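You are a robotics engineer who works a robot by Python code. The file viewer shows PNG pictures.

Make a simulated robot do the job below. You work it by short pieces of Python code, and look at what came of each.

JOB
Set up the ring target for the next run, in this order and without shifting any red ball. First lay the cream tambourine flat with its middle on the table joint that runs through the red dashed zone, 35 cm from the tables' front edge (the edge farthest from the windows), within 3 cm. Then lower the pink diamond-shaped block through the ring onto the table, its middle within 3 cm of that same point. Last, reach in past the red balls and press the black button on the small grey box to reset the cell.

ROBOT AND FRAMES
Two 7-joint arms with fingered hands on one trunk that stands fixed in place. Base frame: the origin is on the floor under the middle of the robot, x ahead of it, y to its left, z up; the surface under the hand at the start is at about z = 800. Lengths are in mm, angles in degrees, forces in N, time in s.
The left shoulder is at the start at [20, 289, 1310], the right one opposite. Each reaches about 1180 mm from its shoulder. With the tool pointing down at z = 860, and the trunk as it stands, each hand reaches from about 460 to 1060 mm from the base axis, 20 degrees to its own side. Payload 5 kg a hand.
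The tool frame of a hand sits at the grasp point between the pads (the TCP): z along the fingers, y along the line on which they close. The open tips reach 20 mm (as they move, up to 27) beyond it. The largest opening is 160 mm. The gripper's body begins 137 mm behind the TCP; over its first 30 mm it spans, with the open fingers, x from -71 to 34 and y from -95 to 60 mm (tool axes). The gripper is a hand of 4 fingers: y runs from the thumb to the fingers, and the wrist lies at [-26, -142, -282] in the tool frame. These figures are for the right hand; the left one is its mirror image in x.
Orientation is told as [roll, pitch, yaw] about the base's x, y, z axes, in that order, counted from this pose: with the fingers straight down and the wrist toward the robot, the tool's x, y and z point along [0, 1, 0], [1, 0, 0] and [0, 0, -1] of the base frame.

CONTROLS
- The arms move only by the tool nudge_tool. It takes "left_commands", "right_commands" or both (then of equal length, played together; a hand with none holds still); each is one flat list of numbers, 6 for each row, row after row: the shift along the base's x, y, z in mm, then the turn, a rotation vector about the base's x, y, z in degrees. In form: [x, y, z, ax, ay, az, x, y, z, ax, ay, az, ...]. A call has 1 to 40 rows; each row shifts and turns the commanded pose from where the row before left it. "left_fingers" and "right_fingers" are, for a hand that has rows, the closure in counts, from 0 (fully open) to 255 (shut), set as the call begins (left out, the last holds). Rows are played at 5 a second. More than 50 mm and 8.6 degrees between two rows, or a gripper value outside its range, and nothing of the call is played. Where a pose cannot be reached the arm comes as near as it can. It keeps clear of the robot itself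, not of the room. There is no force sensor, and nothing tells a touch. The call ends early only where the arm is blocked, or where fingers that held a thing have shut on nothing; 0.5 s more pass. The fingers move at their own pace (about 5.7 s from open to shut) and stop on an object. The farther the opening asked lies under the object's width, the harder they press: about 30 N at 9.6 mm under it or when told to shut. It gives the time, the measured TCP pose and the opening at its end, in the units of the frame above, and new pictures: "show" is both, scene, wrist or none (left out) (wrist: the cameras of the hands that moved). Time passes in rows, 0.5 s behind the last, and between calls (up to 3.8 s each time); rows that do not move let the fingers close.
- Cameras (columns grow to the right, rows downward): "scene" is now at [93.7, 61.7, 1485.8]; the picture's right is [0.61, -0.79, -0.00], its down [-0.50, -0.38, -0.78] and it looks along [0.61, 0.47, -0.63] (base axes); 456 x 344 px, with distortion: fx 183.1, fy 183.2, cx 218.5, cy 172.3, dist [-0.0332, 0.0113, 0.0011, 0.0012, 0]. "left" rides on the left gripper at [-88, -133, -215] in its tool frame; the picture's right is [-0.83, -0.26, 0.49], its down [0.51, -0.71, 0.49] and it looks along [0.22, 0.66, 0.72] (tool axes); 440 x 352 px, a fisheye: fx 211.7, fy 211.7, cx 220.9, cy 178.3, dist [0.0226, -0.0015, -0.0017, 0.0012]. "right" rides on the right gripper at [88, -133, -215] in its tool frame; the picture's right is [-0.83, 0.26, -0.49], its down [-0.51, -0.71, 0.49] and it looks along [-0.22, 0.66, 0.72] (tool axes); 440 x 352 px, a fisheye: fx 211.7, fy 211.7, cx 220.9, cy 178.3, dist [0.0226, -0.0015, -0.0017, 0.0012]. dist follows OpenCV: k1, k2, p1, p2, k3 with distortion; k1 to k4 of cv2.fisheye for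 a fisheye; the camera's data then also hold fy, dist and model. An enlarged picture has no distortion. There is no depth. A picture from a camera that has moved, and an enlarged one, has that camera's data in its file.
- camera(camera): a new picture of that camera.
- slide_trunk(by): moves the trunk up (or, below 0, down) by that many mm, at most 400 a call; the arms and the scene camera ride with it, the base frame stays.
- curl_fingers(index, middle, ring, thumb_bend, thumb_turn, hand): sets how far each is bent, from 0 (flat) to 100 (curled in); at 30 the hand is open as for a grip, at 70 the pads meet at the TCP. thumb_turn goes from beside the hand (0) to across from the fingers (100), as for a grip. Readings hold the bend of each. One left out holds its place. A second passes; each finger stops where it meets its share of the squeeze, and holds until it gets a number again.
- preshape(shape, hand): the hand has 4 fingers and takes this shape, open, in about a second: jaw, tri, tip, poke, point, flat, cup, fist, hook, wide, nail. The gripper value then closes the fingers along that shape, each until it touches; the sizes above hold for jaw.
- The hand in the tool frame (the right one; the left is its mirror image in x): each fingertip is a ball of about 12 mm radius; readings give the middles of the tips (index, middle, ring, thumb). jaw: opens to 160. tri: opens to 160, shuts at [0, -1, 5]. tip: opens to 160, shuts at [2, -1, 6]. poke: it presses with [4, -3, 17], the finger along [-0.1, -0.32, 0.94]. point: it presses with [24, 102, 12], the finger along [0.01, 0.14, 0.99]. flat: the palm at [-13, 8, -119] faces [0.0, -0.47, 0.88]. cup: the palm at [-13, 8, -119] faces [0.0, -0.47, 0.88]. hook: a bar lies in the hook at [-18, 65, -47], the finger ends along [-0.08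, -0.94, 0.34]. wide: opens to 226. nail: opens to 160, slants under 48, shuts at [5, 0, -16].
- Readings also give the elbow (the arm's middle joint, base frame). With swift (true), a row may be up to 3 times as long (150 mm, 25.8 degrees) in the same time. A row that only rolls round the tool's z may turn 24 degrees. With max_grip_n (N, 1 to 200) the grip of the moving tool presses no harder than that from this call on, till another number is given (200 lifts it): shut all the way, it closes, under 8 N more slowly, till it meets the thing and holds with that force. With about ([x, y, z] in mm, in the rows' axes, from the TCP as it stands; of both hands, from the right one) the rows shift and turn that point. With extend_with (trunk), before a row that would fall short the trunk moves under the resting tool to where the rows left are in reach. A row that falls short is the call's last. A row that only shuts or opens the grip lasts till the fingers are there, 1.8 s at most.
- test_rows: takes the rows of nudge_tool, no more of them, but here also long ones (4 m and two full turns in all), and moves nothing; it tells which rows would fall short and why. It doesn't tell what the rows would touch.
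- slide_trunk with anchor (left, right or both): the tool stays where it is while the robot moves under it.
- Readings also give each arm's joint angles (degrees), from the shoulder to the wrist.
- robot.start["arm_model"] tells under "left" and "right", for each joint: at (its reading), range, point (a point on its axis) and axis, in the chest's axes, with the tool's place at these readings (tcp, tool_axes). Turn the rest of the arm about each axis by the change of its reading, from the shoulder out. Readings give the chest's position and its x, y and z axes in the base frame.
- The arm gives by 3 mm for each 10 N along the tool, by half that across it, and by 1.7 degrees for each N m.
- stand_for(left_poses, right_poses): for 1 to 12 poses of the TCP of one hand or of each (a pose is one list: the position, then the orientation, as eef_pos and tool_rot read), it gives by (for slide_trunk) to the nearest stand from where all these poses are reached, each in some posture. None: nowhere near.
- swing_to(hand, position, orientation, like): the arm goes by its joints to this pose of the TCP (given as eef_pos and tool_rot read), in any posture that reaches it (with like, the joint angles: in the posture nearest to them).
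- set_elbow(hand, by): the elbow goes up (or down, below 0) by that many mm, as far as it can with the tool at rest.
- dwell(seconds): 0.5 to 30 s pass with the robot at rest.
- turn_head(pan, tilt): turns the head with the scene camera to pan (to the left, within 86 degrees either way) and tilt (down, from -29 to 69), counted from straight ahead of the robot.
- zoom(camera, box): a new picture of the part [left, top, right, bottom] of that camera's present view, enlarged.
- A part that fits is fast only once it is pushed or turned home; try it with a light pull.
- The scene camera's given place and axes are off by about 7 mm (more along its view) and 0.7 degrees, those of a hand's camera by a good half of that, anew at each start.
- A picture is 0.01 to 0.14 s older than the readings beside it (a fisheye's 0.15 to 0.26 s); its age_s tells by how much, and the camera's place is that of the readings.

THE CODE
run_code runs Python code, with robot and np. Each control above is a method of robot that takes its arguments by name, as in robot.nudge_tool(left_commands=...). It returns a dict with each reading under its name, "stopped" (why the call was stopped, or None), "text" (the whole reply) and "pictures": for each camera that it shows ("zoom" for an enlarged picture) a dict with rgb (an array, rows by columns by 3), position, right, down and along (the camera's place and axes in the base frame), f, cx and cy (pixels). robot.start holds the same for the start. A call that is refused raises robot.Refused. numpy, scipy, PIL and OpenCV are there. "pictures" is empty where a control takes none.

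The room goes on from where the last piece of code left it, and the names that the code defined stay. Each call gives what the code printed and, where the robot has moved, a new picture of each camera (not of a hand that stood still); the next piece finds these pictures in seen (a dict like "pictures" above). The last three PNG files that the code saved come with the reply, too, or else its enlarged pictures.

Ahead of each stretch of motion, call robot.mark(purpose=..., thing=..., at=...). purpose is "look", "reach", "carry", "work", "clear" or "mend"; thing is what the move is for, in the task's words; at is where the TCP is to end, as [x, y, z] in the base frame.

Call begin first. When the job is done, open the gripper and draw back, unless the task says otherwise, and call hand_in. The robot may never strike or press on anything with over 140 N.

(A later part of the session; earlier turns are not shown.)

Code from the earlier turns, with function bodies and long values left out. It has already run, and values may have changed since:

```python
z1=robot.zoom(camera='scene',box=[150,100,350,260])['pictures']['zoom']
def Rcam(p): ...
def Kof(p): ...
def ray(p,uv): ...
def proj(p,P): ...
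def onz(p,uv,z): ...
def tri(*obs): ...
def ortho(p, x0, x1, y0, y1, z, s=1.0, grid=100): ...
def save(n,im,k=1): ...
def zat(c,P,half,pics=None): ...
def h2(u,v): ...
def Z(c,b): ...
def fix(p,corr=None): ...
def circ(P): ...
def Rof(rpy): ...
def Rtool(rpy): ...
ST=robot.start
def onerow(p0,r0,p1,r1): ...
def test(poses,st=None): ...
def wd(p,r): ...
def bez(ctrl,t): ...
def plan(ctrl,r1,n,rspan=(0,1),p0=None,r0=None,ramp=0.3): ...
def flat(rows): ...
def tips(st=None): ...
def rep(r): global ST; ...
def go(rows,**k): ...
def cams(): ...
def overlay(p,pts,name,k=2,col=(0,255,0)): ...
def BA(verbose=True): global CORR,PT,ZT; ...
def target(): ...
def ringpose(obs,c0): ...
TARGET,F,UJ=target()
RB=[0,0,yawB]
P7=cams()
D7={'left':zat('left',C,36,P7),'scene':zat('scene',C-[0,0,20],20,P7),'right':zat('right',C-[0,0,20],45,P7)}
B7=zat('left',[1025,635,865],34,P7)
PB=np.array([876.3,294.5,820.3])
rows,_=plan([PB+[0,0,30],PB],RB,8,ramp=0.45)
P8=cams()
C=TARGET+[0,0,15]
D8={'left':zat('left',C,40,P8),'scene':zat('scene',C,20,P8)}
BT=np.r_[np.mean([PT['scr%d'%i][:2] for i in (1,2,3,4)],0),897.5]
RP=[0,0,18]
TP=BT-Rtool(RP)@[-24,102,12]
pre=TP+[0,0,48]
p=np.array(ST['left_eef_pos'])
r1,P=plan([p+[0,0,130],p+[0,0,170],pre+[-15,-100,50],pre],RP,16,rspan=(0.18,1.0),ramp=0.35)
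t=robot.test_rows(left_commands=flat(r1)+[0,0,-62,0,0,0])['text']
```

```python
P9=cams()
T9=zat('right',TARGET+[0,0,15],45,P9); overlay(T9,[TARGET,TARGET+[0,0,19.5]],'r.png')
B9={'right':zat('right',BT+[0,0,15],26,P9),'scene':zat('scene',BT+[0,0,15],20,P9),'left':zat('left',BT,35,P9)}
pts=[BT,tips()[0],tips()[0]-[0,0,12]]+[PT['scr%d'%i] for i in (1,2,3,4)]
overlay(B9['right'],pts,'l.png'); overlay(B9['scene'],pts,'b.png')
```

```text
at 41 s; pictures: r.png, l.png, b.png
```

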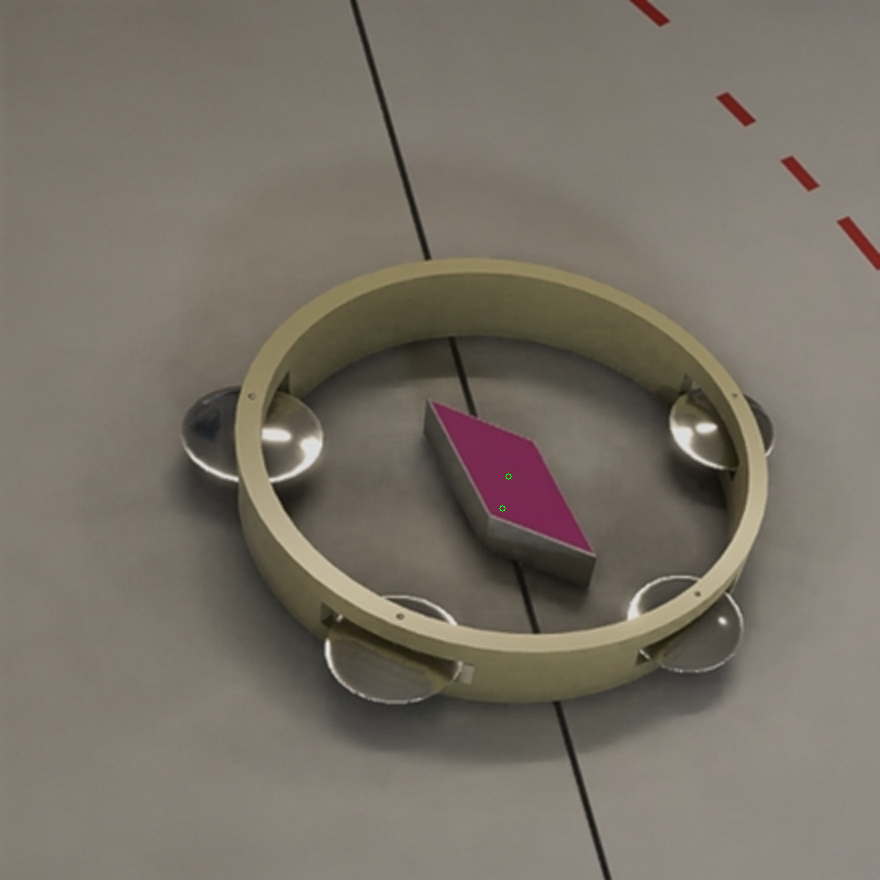

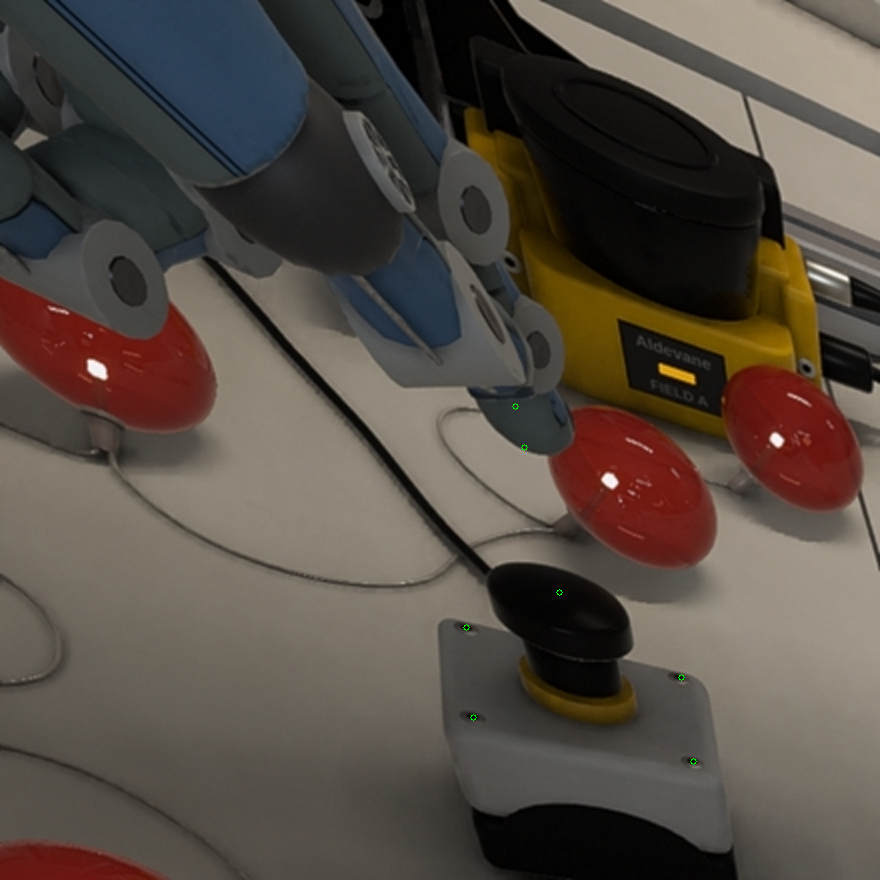

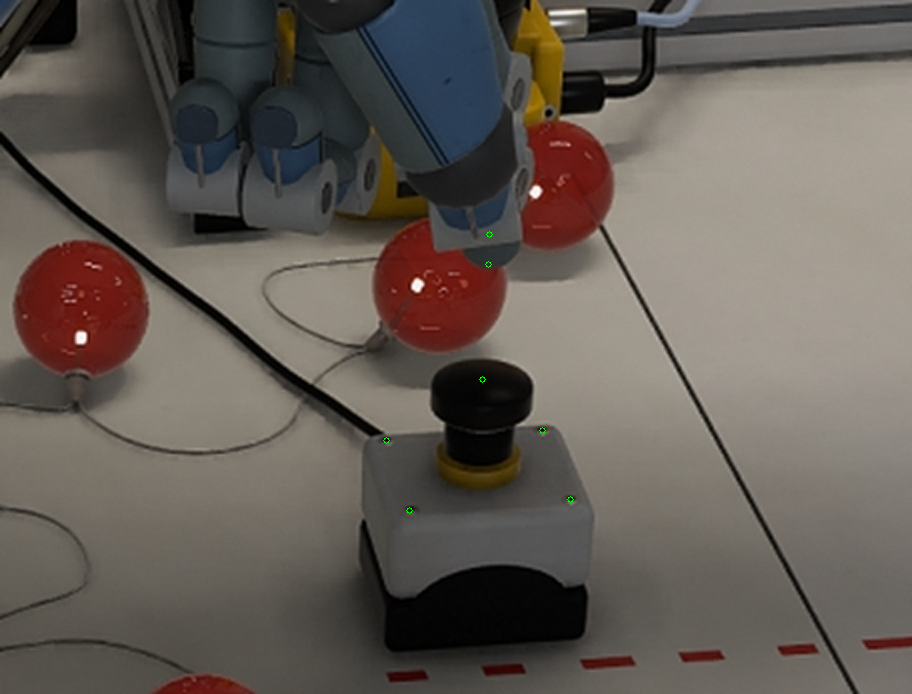

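```python
print('ring',circ([onz(fix(T9),h2(*uv),ZT+33.6) for uv in [(252,396),(400,617),(697,594),(735,395)]]))
print('block',np.mean([onz(fix(T9),h2(*uv),ZT+19.5) for uv in [(427,399),(533,439),(596,555),(490,515)]],0),'target',TARGET)
d=BT+[0,0,12-10]-tips()[0]+[-0.5,0.8,0]; p=np.array(ST['left_eef_pos']); print(d)
robot.mark(purpose='work',thing='black button on the small grey box',at=[float(v) for v in p+d])
w=np.array([7,13,13,9,6,4,3,2.5]); w/=w.sum()
go(np.c_[w[:,None]*d,np.zeros((len(w),3))])
P10=cams()
B10={'right':zat('right',BT+[0,0,15],26,P10),'scene':zat('scene',BT+[0,0,15],20,P10),'left':zat('left',BT,50,P10)}
pts=[BT,tips()[0]]+[PT['scr%d'%i] for i in (1,2,3,4)]
overlay(B10['right'],pts,'r.png'); overlay(B10['scene'],pts,'b.png'); overlay(B10['left'],pts,'l.png')
```

```text
ring (array([878.18493059, 294.45402346]), np.float64(72.56056795523351), array([-0.2,  0.3, -0.3,  0.2]))
block [874.20551355 294.32392159 818.13194278] target [873.89839626 295.30982057 798.63194278]
[ 1.14946649e-02  8.10192268e-01 -5.74828627e+01]
t 43.5 stopped None
  left_eef_pos [926.2, 632.7, 902.3]
  left_tool_rot [-0.5, -1.5, 17.9]
  left_grip_width 0.1
  left_bend [28.0, 100.0, 100.0, 99.0, 87.0]
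  left_fingertips [[-24.4, 100.2, 1.1], [17.1, -11.4, -89.5], [43.7, -15.6, -98.9], [-29.2, 47.7, -42.8]]
  left_joint angles [96.7, 7.8, -46.6, 45.0, -100.4, 32.7, 136.9]
  left_elbow [459.2, 374.7, 1338.1]
  right_eef_pos [713.2, 72.7, 1065.5]
  chest position [10.4, 2.7, 1309.7]
  tips base [[1029.0, 640.3, 904.0], [907.6, 645.5, 991.3], [895.2, 669.5, 1000.4], [979.4, 619.6, 946.6]]
at 43 s; pictures: scene, left, r.png, b.png, l.png
```

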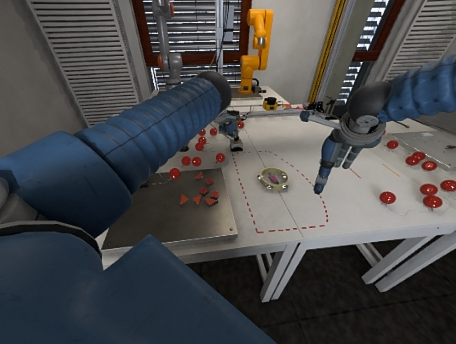

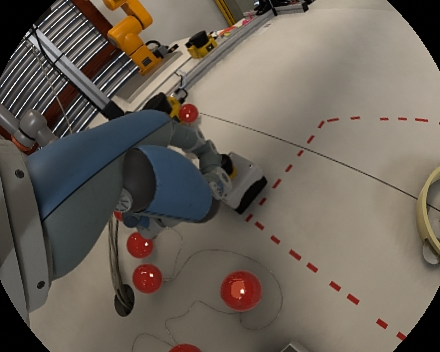

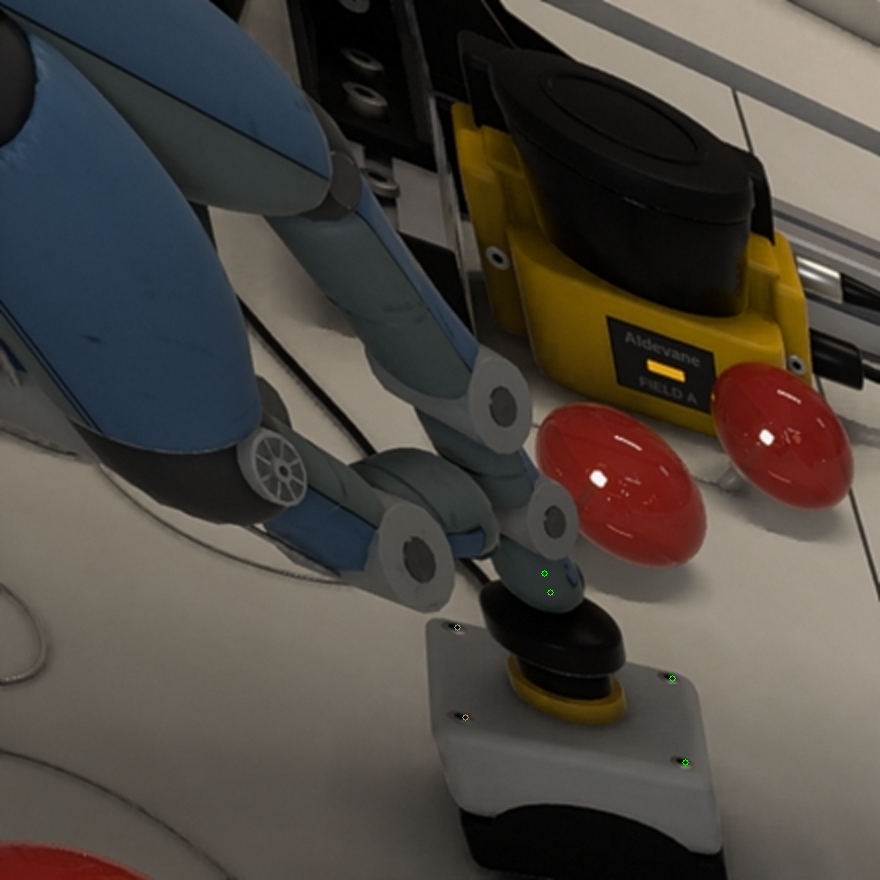

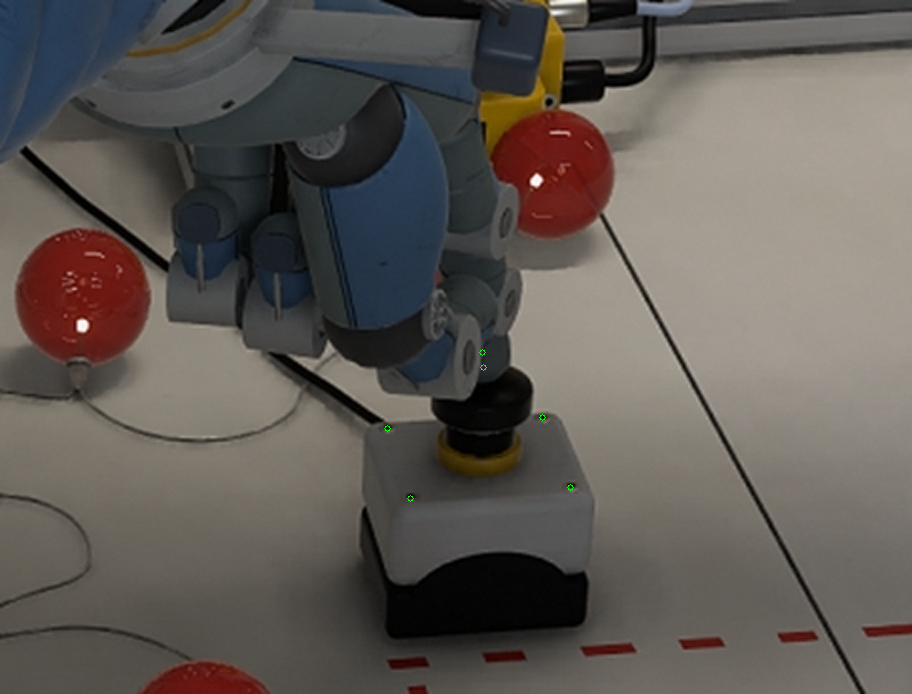

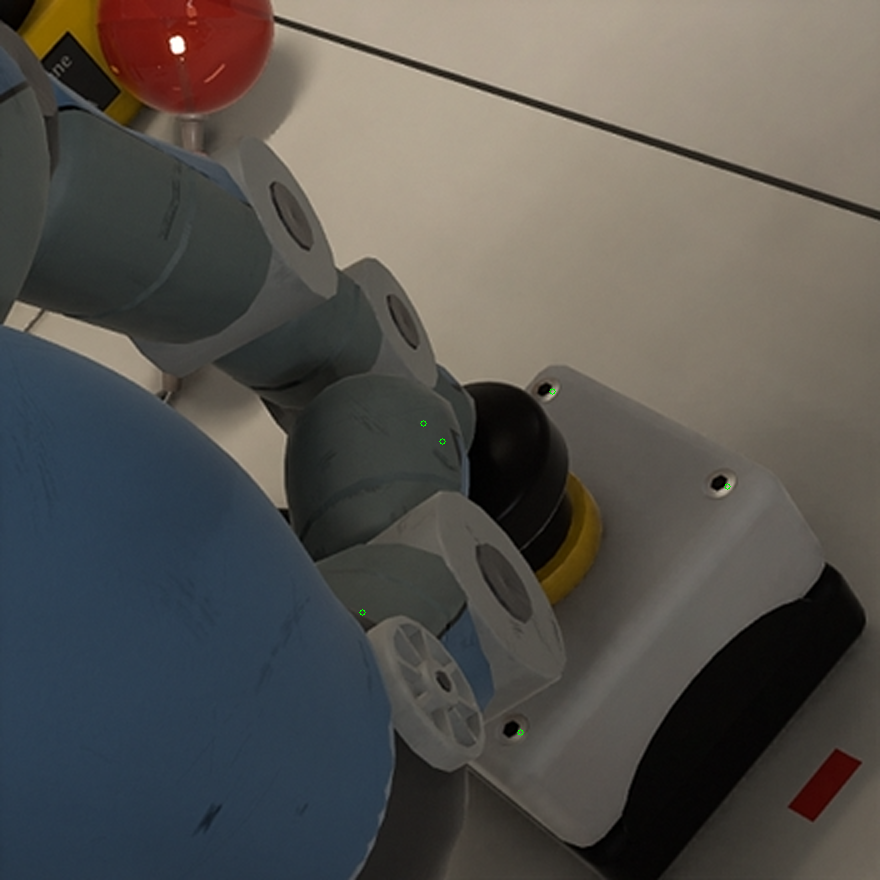

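```python
p=np.array(ST['left_eef_pos'])
robot.mark(purpose='work',thing='black button on the small grey box',at=[float(v) for v in p+[0,0,-5]])
go(np.array([[-0.7,-0.2,-2.5,0,0,0]]*2))
P11=cams()
B11={'right':zat('right',BT+[0,0,15],26,P11),'scene':zat('scene',BT+[0,0,15],20,P11)}
pts=[BT,tips()[0]]+[PT['scr%d'%i] for i in (1,2,3,4)]
overlay(B11['right'],pts,'r.png'); overlay(B11['scene'],pts,'b.png')
```

```text
t 44.1 stopped None
  left_eef_pos [925.4, 632.2, 901.0]
  left_tool_rot [-0.5, -2.2, 18.0]
  left_grip_width 153.7
  left_bend [28.0, 100.0, 100.0, 99.0, 87.0]
  left_fingertips [[-24.5, 99.7, 0.4], [17.1, -11.4, -89.5], [43.7, -15.6, -98.9], [-29.2, 47.7, -42.8]]
  left_joint angles [96.9, 7.8, -45.7, 45.8, -99.3, 31.5, 135.2]
  left_elbow [457.7, 374.6, 1337.9]
  right_eef_pos [713.3, 72.6, 1065.4]
  chest position [9.9, 2.4, 1309.7]
  tips base [[1027.7, 639.7, 904.6], [905.8, 644.6, 989.8], [893.2, 668.6, 998.8], [978.1, 619.0, 945.9]]
at 44 s; pictures: scene, left, r.png, b.png
```

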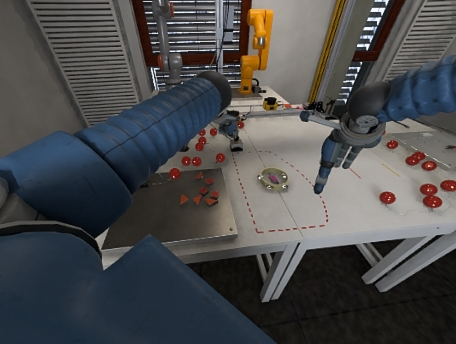

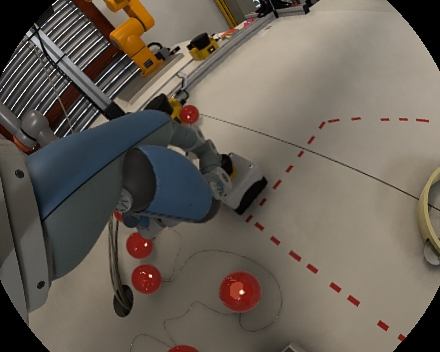

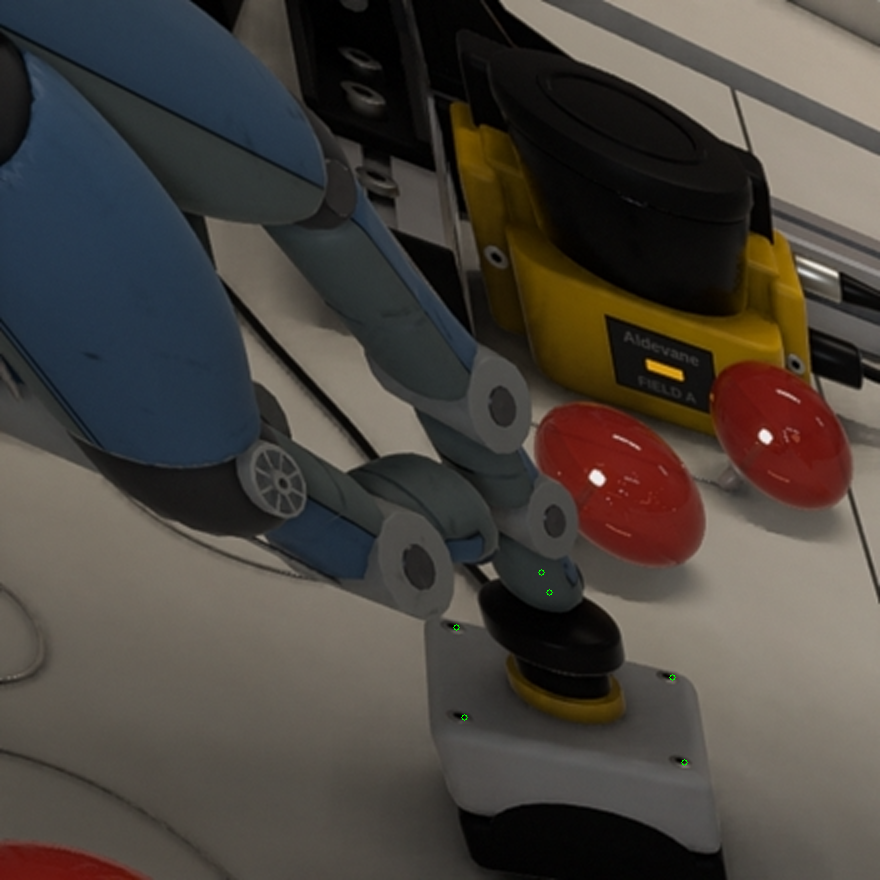

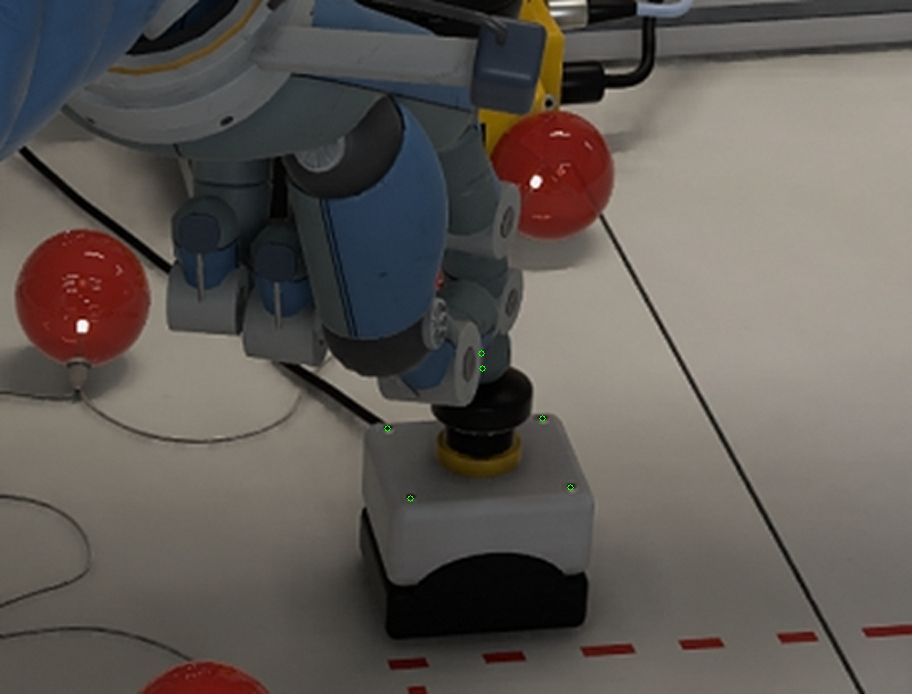

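```python
p=np.array(ST['left_eef_pos'])
robot.mark(purpose='clear',thing='black button on the small grey box',at=[float(v) for v in p+[-30,-5,85]])
rows,_=plan([p+[0,0,70],p+[-28,-5,92]],None,6,ramp=0.35)
go(rows)
P12=cams()
B12={'right':zat('right',BT+[0,0,15],26,P12),'scene':zat('scene',BT+[0,0,15],20,P12)}
overlay(B12['right'],[],'r.png'); overlay(B12['scene'],[],'b.png')
```

```text
t 46.7 stopped None
  left_eef_pos [896.2, 625.2, 984.7]
  left_tool_rot [0.0, 0.0, 18.3]
  left_grip_width 153.7
  left_bend [28.0, 100.0, 100.0, 99.0, 87.0]
  left_fingertips [[-24.5, 101.2, -0.1], [17.1, -11.4, -89.5], [44.1, -14.9, -99.5], [-29.2, 47.7, -42.8]]
  left_joint angles [107.5, 3.7, -47.3, 57.7, -102.9, 35.7, 133.9]
  left_elbow [453.4, 344.4, 1421.1]
  right_eef_pos [713.9, 72.9, 1064.9]
  chest position [12.6, 3.8, 1308.0]
  tips base [[1000.0, 633.7, 984.8], [880.0, 637.9, 1074.2], [868.2, 662.4, 1084.2], [950.7, 612.5, 1027.5]]
at 47 s; pictures: scene, left, r.png, b.png
```

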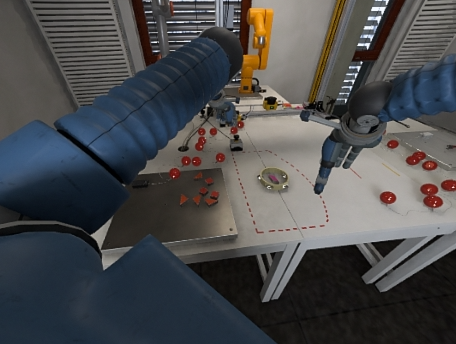

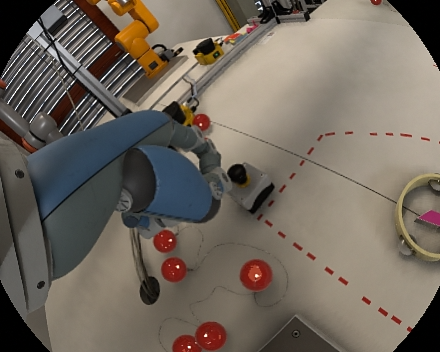

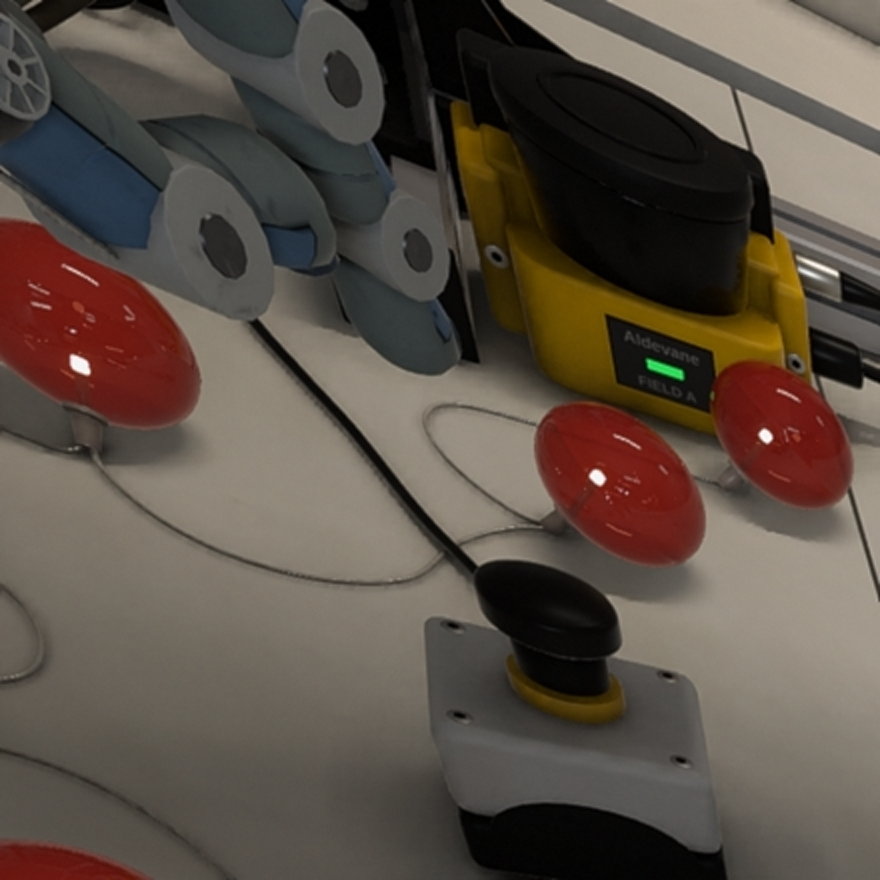

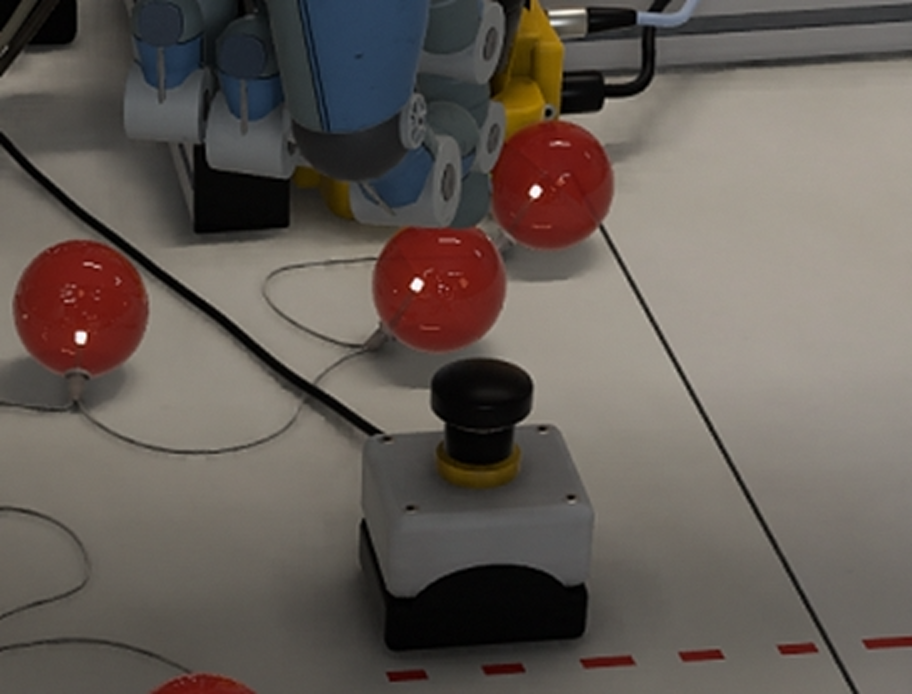

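```python
p=np.array(ST['left_eef_pos']); H=np.array([520,665,1035.])
rows,_=plan([p+[-90,5,55],H],[0,0,5],13,ramp=0.35)
t=robot.test_rows(left_commands=flat(rows))['text']; print(t)
if t.startswith('every'):
    robot.mark(purpose='clear',thing='black button on the small grey box',at=[float(v) for v in H])
    go(rows)
    rep(robot.preshape(shape='jaw',hand='left'))
P13=cams()
zf=Z('scene',[150,100,350,260]); save('cmp.png',np.hstack([z1['rgb'],zf['rgb']]),1.5)
overlay(zat('right',BT+[0,0,15],26,P13),[],'r.png')
Tf=zat('right',TARGET+[0,0,15],45,P13); overlay(Tf,[TARGET+[0,0,19.5]],'b.png')
```

```text
every row is in reach
left fingertips at the last pose, as now bent (base frame): [[623.0, 651.0, 1036.0], [508.0, 682.0, 1126.0], [501.0, 709.0, 1135.0], [570.0, 641.0, 1078.0]]
t 49.8 stopped None
  left_eef_pos [520.0, 665.2, 1036.3]
  left_tool_rot [-0.2, -0.3, 4.9]
  left_grip_width 153.7
  left_bend [28.0, 100.0, 100.0, 99.0, 87.0]
  left_fingertips [[-24.5, 101.2, -0.1], [17.1, -11.4, -89.5], [44.1, -14.9, -99.5], [-29.2, 47.7, -42.8]]
  left_joint angles [145.1, 14.8, -49.3, 115.6, -84.7, 39.9, 56.7]
  left_elbow [281.3, 429.1, 1646.8]
  right_eef_pos [713.9, 73.8, 1064.9]
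  chest position [9.7, 5.7, 1308.7]
  tips base [[622.9, 649.4, 1037.0], [506.7, 681.5, 1125.7], [500.8, 708.2, 1135.6], [569.8, 640.3, 1079.5]]
t 50.7 stopped None
  left_eef_pos [520.0, 665.3, 1036.3]
  left_tool_rot [-0.3, 0.0, 4.9]
  left_grip_width 143.9
  left_bend [31.0, 37.0, 36.0, 34.0, 96.0]
  left_fingertips [[-11.0, 89.9, 5.1], [18.9, 79.1, 7.2], [48.2, 79.6, 3.3], [-3.1, -85.5, 5.1]]
  left_joint angles [145.0, 14.8, -49.3, 115.4, -85.1, 39.9, 57.1]
  left_elbow [281.8, 428.5, 1646.6]
  right_eef_pos [713.7, 74.0, 1065.0]
  chest position [9.8, 5.7, 1308.7]
  tips base [[610.5, 662.0, 1031.3], [597.2, 690.8, 1029.0], [595.2, 720.1, 1032.7], [435.1, 654.9, 1031.2]]
at 52 s; pictures: scene, left, cmp.png, r.png, b.png
```

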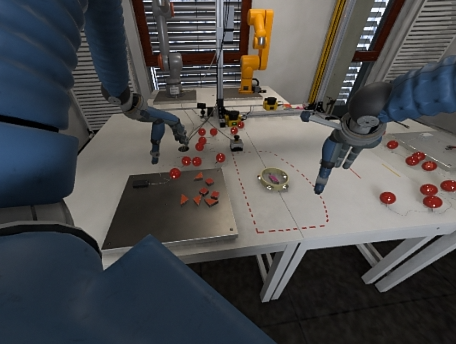

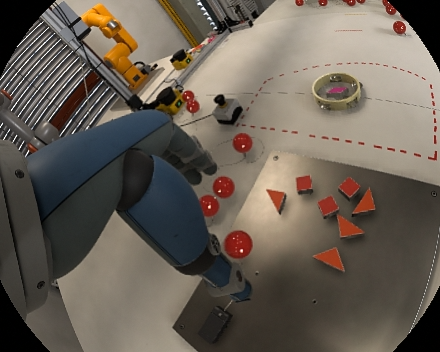

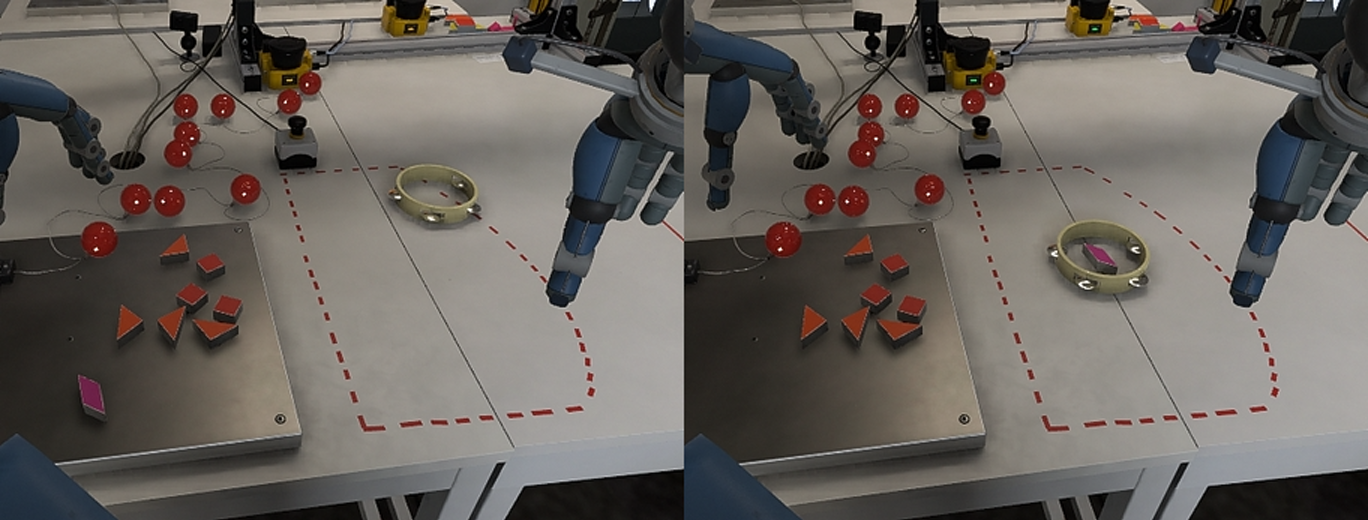

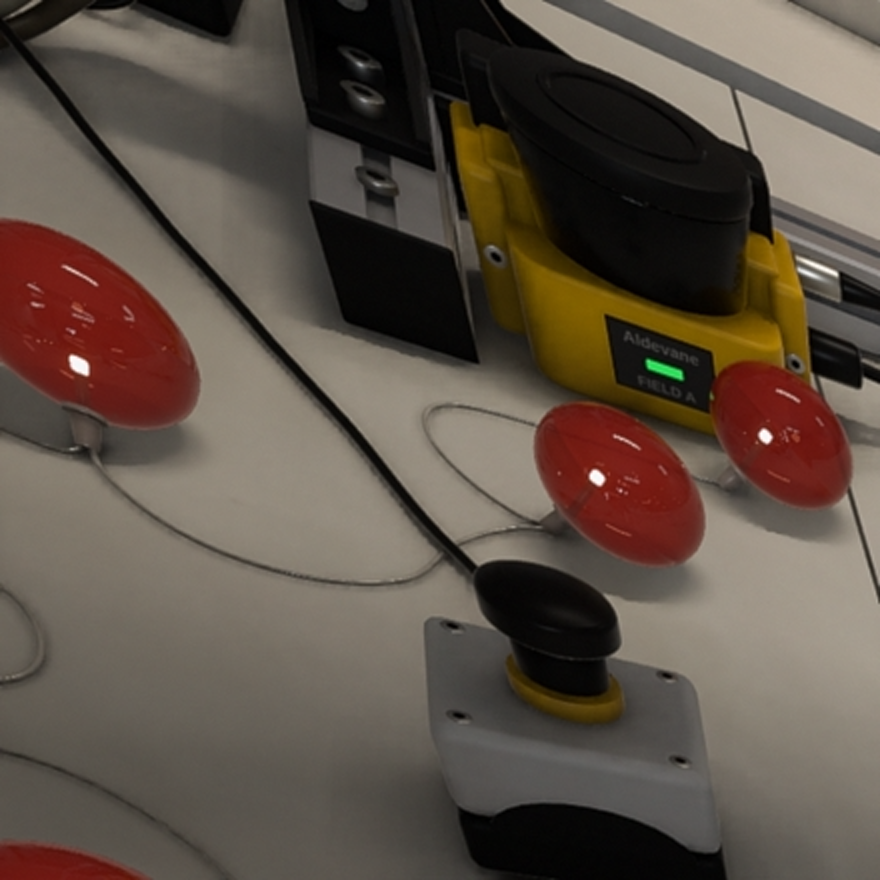

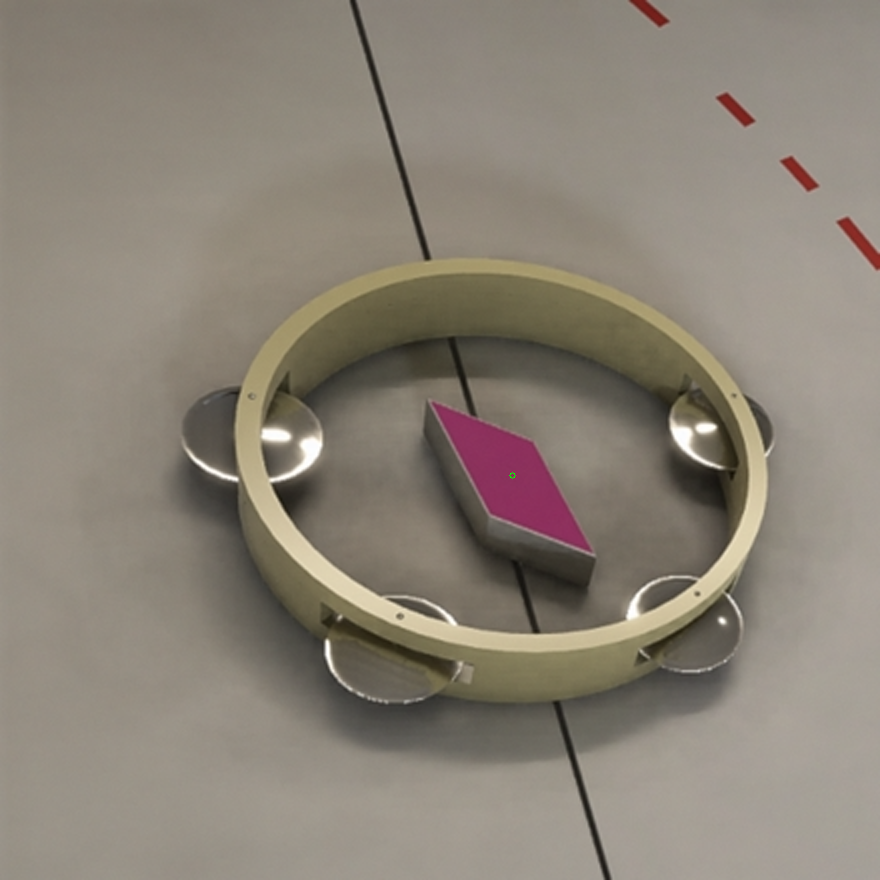

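Request:
hand_in()

```text
Handed in.
```

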